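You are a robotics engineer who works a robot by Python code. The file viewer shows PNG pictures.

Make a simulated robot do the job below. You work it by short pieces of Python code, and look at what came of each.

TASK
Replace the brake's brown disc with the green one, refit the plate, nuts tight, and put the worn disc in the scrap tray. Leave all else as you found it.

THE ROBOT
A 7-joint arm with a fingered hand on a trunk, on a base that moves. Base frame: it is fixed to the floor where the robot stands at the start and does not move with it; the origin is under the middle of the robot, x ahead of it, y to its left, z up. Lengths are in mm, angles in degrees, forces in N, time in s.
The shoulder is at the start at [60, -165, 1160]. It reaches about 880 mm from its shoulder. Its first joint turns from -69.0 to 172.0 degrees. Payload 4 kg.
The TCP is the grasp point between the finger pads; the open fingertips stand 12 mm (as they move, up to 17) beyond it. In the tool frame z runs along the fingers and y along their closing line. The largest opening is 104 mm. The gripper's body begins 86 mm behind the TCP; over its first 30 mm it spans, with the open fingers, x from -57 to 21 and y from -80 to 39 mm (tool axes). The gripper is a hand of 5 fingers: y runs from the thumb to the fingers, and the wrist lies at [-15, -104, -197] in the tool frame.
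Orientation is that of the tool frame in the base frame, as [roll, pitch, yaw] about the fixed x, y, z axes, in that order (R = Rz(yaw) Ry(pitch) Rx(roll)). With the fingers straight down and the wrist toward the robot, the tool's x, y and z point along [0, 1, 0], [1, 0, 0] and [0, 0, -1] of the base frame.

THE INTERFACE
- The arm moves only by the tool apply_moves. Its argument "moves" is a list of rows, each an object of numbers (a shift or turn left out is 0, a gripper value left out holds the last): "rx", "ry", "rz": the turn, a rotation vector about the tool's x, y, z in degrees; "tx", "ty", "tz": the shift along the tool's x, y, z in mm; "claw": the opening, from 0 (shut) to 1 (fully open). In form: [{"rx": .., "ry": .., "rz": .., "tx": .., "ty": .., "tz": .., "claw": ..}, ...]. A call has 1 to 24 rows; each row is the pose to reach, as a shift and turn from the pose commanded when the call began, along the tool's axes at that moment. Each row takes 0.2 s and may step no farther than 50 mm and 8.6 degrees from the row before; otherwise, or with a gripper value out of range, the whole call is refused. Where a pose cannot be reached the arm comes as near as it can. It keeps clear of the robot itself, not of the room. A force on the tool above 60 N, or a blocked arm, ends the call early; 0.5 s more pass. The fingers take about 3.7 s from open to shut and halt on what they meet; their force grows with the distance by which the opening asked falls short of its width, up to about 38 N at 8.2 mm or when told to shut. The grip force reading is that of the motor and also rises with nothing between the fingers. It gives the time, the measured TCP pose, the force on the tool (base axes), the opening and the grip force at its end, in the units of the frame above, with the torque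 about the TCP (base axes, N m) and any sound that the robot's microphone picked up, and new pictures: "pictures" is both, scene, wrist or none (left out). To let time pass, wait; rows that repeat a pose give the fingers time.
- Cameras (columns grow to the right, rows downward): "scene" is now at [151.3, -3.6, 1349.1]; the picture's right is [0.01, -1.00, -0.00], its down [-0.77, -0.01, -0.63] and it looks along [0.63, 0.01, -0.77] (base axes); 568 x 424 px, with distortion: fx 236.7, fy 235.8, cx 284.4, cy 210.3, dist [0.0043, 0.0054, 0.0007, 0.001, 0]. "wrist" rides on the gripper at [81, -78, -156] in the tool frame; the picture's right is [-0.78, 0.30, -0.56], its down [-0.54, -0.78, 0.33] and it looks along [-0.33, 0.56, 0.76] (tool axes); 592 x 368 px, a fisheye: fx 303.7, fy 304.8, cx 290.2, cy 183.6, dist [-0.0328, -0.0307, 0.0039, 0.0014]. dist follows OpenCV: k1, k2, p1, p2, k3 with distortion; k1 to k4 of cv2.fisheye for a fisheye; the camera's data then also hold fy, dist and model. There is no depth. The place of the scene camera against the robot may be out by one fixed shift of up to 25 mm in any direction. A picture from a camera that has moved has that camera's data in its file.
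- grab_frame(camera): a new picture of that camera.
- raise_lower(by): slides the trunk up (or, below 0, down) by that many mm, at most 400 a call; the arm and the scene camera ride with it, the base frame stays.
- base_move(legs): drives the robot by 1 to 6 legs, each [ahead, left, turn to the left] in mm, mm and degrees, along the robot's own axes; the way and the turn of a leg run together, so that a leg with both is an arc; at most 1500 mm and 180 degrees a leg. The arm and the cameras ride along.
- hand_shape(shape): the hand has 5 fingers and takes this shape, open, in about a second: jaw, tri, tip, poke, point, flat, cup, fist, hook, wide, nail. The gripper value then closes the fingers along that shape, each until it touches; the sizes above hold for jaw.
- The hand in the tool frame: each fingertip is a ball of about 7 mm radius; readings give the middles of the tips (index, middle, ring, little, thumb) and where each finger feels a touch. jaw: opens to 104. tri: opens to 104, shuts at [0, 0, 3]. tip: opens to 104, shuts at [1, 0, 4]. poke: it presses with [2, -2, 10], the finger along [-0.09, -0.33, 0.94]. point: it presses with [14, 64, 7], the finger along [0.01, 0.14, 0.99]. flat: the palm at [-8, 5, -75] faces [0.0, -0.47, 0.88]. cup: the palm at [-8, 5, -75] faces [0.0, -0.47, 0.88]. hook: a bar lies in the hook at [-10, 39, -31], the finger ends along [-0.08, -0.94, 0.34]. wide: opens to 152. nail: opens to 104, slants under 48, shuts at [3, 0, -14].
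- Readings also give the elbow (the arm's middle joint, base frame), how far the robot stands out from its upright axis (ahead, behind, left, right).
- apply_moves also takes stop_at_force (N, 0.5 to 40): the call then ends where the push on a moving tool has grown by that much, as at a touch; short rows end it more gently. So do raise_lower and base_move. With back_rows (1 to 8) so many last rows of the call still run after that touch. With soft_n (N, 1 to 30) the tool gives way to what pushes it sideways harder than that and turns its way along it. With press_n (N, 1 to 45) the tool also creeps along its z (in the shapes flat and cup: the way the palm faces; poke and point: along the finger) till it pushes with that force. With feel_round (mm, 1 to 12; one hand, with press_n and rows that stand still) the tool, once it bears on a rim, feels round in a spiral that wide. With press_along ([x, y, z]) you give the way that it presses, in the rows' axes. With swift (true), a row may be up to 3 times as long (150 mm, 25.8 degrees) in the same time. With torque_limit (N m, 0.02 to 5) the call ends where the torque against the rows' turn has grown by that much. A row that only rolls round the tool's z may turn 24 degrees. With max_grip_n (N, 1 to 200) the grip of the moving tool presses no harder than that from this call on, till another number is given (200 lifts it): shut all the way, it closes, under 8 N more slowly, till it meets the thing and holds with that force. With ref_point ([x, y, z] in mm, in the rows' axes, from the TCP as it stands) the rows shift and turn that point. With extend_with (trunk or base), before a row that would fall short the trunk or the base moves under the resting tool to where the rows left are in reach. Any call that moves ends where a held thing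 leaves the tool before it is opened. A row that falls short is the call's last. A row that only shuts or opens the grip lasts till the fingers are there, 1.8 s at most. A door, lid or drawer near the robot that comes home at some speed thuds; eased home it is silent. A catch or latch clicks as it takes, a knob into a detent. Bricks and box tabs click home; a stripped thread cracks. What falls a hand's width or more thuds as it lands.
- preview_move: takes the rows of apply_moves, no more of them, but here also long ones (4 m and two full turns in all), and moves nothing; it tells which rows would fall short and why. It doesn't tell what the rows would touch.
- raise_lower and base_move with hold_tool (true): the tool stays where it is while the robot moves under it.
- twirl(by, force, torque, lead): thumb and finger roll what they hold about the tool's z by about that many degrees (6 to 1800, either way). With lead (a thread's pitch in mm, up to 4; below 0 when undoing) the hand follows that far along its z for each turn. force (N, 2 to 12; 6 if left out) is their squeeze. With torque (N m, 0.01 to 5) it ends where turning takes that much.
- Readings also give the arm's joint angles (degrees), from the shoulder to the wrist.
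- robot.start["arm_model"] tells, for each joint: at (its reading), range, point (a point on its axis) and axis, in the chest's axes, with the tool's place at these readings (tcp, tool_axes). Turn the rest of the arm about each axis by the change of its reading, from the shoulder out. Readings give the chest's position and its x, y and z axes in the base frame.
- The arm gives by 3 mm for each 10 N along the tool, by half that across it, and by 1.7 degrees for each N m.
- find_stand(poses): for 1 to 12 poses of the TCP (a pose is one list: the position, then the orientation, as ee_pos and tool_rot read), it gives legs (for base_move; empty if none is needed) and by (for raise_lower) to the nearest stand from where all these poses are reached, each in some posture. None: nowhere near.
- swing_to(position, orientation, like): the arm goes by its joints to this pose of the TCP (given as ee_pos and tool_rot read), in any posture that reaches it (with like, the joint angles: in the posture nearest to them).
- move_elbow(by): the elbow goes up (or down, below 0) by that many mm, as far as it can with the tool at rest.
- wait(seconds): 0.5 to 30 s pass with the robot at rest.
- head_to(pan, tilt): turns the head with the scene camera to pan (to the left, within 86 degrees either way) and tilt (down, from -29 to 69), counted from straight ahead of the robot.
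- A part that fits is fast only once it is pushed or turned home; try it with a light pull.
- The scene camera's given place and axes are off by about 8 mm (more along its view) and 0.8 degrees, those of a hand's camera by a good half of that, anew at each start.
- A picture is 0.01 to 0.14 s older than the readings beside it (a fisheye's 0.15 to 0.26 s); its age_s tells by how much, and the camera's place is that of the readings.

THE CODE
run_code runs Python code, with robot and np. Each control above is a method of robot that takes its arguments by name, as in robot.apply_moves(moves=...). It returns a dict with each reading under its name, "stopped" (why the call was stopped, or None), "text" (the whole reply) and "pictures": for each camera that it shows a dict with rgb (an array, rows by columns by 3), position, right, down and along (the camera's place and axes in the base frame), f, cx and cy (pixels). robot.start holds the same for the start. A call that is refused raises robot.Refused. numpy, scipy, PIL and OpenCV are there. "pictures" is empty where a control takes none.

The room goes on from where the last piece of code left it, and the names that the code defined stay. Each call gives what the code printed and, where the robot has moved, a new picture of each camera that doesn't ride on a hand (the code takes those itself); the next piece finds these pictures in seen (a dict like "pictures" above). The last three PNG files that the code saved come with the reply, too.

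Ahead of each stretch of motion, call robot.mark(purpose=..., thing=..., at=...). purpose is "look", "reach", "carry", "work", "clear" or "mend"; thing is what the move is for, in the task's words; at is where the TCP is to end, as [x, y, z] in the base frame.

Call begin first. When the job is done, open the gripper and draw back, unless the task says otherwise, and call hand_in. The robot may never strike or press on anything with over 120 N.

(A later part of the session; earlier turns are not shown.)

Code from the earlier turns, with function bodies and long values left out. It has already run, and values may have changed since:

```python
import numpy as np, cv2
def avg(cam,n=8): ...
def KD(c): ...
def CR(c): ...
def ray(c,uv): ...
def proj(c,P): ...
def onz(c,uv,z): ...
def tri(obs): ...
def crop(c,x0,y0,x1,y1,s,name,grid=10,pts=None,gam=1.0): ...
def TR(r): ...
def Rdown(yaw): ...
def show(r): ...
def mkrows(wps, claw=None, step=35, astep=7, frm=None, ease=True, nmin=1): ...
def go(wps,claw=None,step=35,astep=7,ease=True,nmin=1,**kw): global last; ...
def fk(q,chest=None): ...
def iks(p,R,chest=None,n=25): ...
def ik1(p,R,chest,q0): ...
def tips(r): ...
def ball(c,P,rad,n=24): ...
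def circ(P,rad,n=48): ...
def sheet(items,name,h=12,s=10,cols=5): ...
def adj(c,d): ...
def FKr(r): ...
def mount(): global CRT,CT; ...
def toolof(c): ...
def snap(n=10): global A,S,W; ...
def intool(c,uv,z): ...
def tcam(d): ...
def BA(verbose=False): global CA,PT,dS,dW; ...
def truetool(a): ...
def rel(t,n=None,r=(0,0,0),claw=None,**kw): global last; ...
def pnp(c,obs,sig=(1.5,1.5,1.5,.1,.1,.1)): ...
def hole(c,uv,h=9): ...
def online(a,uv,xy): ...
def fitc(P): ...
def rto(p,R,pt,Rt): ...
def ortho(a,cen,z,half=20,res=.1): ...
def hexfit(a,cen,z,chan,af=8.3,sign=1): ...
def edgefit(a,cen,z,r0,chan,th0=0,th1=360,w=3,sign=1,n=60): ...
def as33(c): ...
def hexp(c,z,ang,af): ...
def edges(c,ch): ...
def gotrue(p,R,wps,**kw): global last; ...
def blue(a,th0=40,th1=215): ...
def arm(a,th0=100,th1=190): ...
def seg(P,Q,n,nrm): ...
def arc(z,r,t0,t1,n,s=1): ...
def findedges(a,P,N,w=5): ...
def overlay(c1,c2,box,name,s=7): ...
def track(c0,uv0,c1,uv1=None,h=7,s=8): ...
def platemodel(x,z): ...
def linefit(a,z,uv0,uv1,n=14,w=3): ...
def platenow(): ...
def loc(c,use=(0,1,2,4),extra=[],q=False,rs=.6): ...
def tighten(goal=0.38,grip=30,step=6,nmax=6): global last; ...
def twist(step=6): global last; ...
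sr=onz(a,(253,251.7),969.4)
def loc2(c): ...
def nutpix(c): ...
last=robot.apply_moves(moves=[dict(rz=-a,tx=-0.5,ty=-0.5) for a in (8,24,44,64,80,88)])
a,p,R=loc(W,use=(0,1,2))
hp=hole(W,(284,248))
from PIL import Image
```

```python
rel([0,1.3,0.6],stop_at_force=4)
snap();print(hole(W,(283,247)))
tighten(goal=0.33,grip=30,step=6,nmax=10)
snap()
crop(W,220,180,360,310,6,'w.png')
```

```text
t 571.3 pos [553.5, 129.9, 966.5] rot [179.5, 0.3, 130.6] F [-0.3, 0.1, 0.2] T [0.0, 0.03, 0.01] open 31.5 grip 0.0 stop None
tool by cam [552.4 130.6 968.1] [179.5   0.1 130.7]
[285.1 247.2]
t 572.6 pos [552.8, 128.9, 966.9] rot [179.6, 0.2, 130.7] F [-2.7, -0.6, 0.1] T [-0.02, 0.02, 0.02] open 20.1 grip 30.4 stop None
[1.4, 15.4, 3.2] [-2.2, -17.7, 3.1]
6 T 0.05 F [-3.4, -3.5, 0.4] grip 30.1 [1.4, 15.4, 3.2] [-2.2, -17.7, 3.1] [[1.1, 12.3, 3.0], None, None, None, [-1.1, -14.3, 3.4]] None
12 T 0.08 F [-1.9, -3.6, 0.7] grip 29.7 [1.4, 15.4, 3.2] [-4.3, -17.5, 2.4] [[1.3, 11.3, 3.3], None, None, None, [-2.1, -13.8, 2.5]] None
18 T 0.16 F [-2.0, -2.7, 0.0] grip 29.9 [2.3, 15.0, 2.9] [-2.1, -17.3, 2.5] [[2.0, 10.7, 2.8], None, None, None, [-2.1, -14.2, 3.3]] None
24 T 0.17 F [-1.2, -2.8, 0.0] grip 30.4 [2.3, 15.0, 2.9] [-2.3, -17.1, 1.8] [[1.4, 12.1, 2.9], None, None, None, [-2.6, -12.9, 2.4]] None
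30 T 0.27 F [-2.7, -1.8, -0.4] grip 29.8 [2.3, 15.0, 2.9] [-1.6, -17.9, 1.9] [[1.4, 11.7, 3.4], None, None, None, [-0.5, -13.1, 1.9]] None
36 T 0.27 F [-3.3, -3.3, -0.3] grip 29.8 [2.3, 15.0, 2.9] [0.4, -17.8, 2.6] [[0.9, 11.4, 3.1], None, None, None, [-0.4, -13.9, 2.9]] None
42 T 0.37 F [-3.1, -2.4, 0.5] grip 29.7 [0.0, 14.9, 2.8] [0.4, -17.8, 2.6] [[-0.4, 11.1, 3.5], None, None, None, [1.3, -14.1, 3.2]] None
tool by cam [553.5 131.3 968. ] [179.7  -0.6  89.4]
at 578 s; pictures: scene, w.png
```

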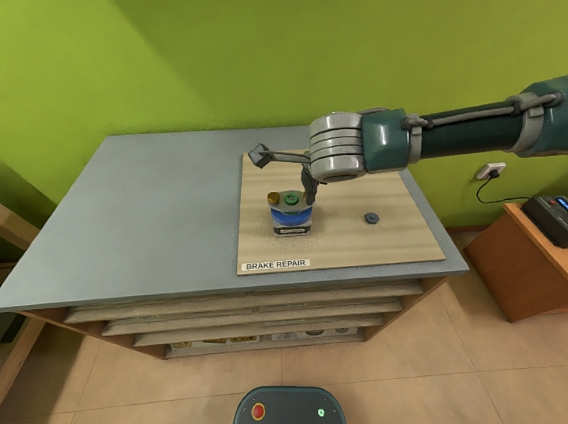

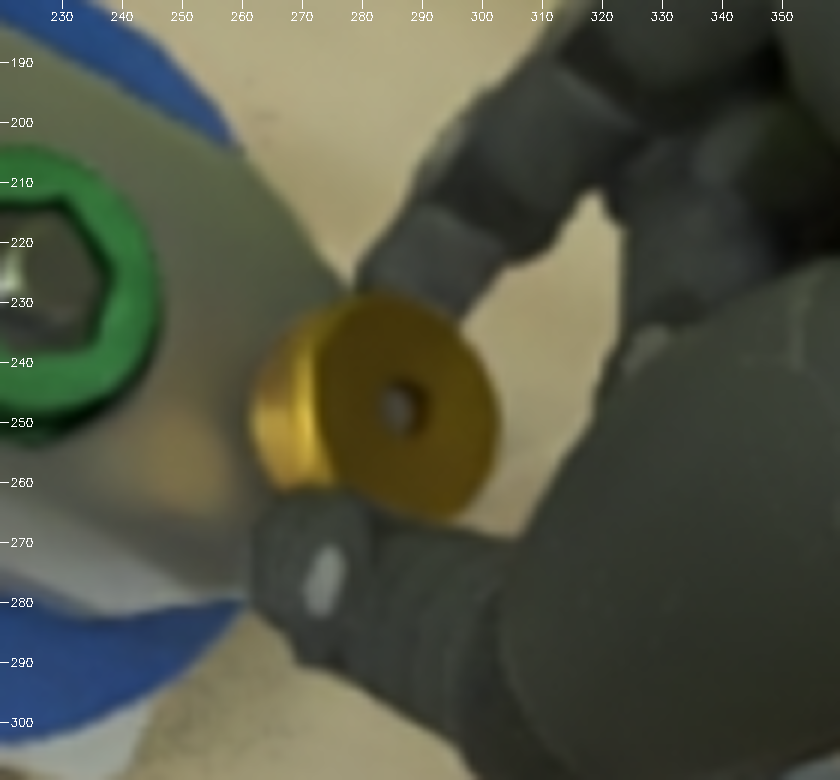

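```python
last=robot.wait(seconds=0.5);show(last);print(last['text'])
```

```text
t 578.9 pos [552.2, 129.3, 966.6] rot [179.8, -0.5, 89.4] F [-3.2, -2.8, -0.6] T [-0.02, 0.0, 0.39] open 18.8 grip 30.1 stop None
time_s: 578.9
ee_pos: [552.2, 129.3, 966.6]
tool_rot: [179.8, -0.5, 89.4]
contact_force: [-3.2, -2.8, -0.6]
mean force: [-3.56, -1.75, -0.21]
wrist_torque: [-0.02, 0.0, 0.39]
opening: 18.8
grasp_force: 30.1
shape: tip
fingertips: [[0.0, 14.9, 2.8], [-8.4, -1.7, -59.0], [-24.6, -3.9, -64.9], [-36.6, -6.3, -70.2], [0.4, -17.8, 2.6]]
touch: [[-0.6, 11.7, 3.3], -, -, -, [1.5, -13.5, 3.1]]
joint angles: [110.3, 36.6, -112.2, 122.1, 59.7, -71.4, 93.9]
elbow: [377.0, -182.0, 1252.3]
trunk travel left (down, up): [-657.0, 253.0]
robot x, y, heading: [49.1, 172.5, -0.3]
stands out: [548.0, 240.0, 240.0, 429.0]
chest position: [51.0, 167.5, 1161.7]
chest axes: [[1.0, -0.0022, -0.002], [0.0022, 1.0, 0.0025], [0.002, -0.0025, 1.0]]
head pan, tilt: [0.8, 50.5]
at 579 s; pictures: scene
```

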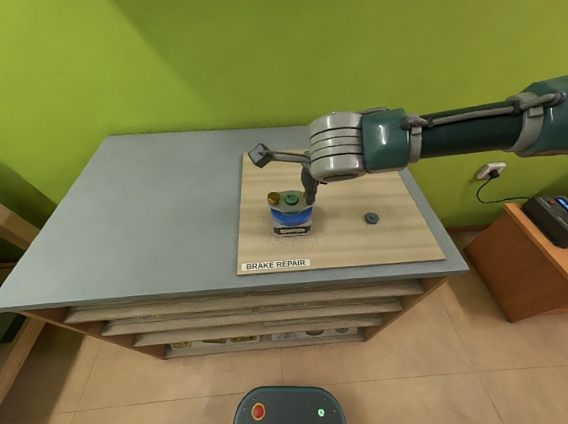

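```python
robot.mark(purpose='clear',thing='right nut',at=[470,60,1080])
last=robot.apply_moves(moves=[dict(claw=0.42)]);show(last)
print(robot.preview_move(moves=[dict(tz=-45),dict(tz=-110,tx=-70,ty=-80)])['text'])
rel([0,0,-45],n=4,stop_at_force=8)
snap()
Image.fromarray(W['rgb']).resize((1184,736),Image.LANCZOS).save('w.png')
```

```text
t 580.4 pos [552.6, 129.2, 966.8] rot [179.7, -0.6, 88.7] F [0.0, 0.5, -0.6] T [0.0, 0.04, -0.02] open 42.2 grip 0.1 stop None
every row is in reach
fingertips at the last pose, as now bent (base frame): [[500.0, 61.0, 1072.0], [467.0, 52.0, 1124.0], [463.0, 36.0, 1133.0], [462.0, 24.0, 1140.0], [442.0, 63.0, 1073.0]]
t 582.7 pos [554.8, 130.6, 1011.4] rot [179.7, -0.6, 88.7] F [0.0, -0.6, 0.5] T [-0.05, -0.02, 0.03] open 43.0 grip 0.2 stop None
tool by cam [ 554.8  130.7 1011.7] [179.8  -0.5  88.7]
at 583 s; pictures: scene, w.png
```

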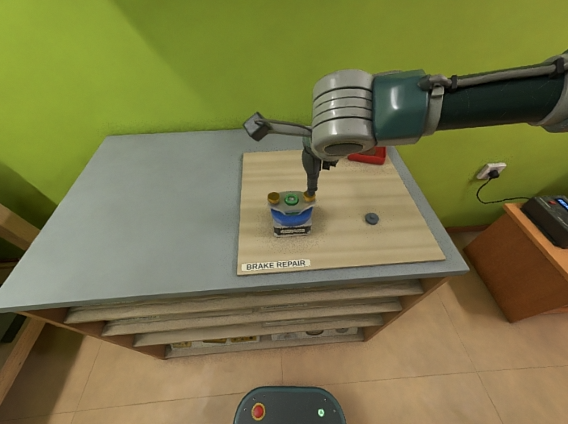

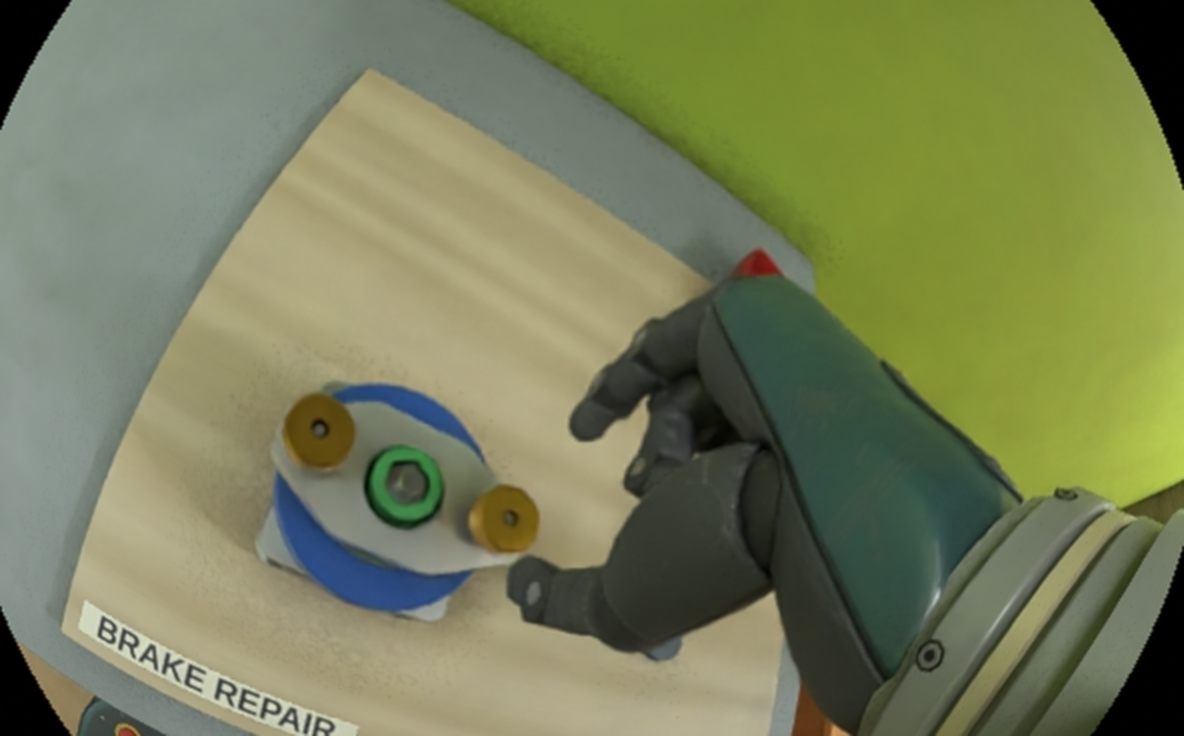

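```python
robot.mark(purpose='clear',thing='brake',at=[450,-70,1070])
wps=[(np.array([450,-70,1070.]),Rdown(95))]
rows=mkrows(wps,1.0,35,7,ease=True,nmin=1)
pv=robot.preview_move(moves=rows);print(pv['text'])
if 'every row is in reach' in pv['text']:
    go(wps,claw=1.0)
    S=robot.grab_frame(camera='scene')['pictures']['scene'];W=robot.grab_frame(camera='wrist')['pictures']['wrist']
    crop(S,230,130,450,285,5,'s.png')
    Image.fromarray(W['rgb']).resize((1184,736),Image.LANCZOS).save('w.png')
    print(last['text'])
```

```text
every row is in reach
fingertips at the last pose, as now bent (base frame): [[477.0, -68.0, 1068.0], [445.0, -80.0, 1119.0], [444.0, -96.0, 1127.0], [442.0, -107.0, 1134.0], [418.0, -72.0, 1069.0]]
t 584.8 pos [448.8, -72.7, 1071.5] rot [179.8, -0.1, 94.7] F [-0.7, 0.7, 0.5] T [0.0, -0.01, 0.0] open 103.9 grip 0.1 stop None
time_s: 584.8
ee_pos: [448.8, -72.7, 1071.5]
tool_rot: [179.8, -0.1, 94.7]
contact_force: [-0.7, 0.7, 0.5]
wrist_torque: [0.0, -0.01, 0.0]
opening: 103.9
grasp_force: 0.1
shape: tip
fingertips: [[0.2, 58.1, 1.7], [-8.5, -3.6, -47.5], [-24.9, -6.9, -54.4], [-36.0, -9.2, -62.3], [0.2, -59.5, 1.8]]
joint angles: [129.9, 85.2, -105.7, 137.8, 82.2, -78.9, 49.0]
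elbow: [146.0, -331.0, 1189.2]
joints allow a turn about the tool's z of: [130.0, -220.0]
trunk travel left (down, up): [-657.0, 253.0]
robot x, y, heading: [49.1, 172.5, -0.3]
stands out: [466.0, 240.0, 240.0, 575.0]
chest position: [50.7, 164.1, 1163.4]
chest axes: [[1.0, -0.0023, -0.001], [0.0023, 1.0, 0.0037], [0.001, -0.0037, 1.0]]
head pan, tilt: [0.8, 50.5]
at 585 s; pictures: scene, s.png, w.png
```

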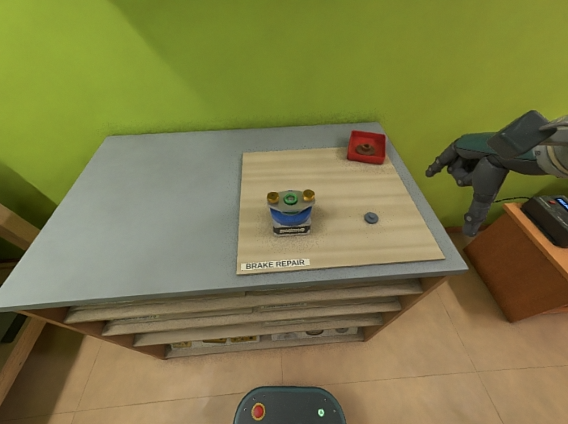

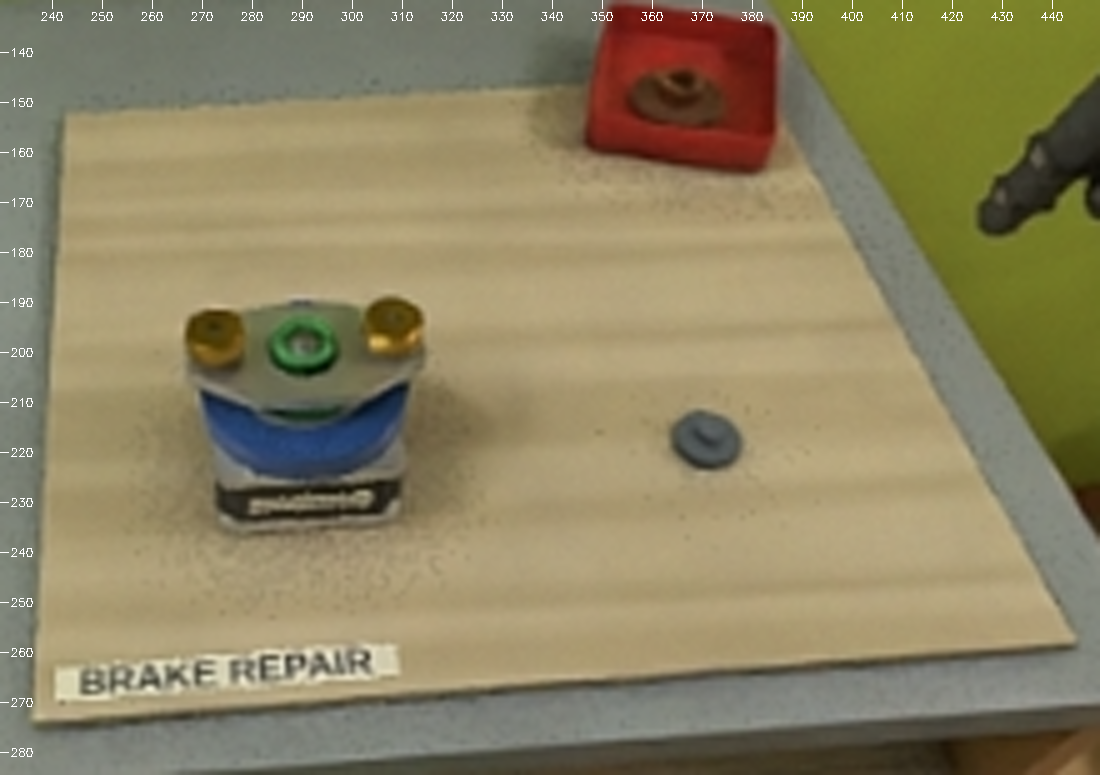

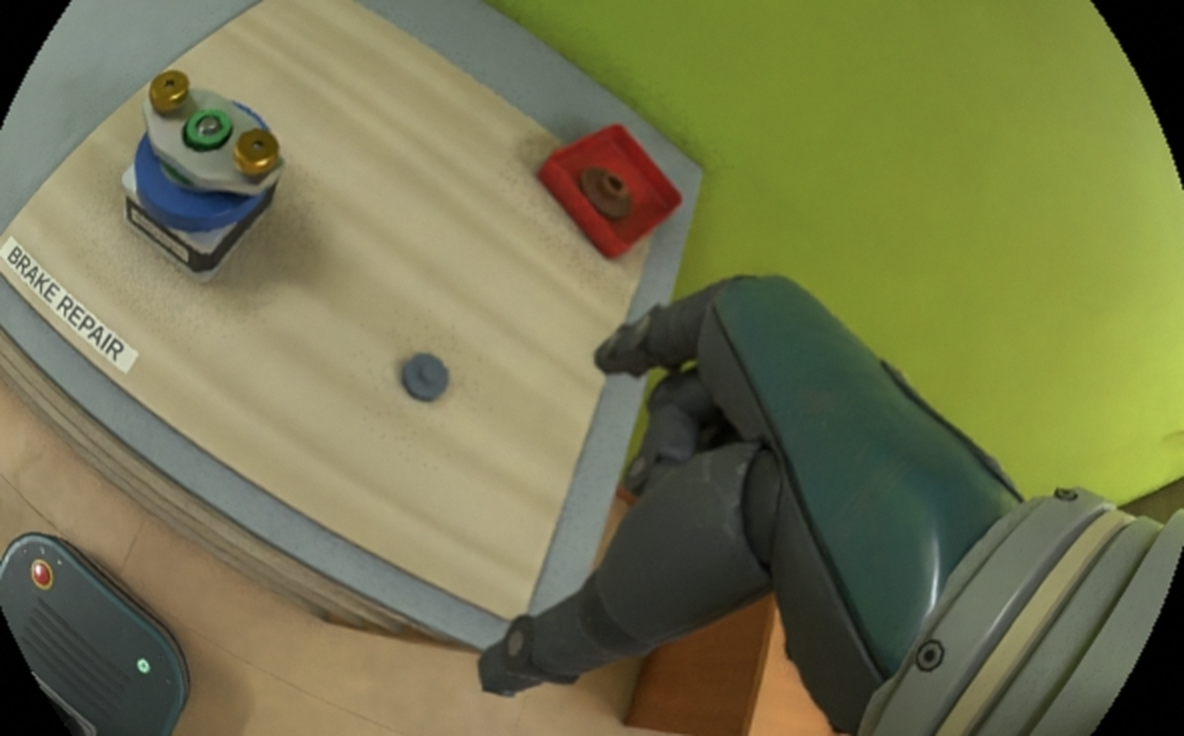

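Request:
hand_in()

```text
Handed in.
```

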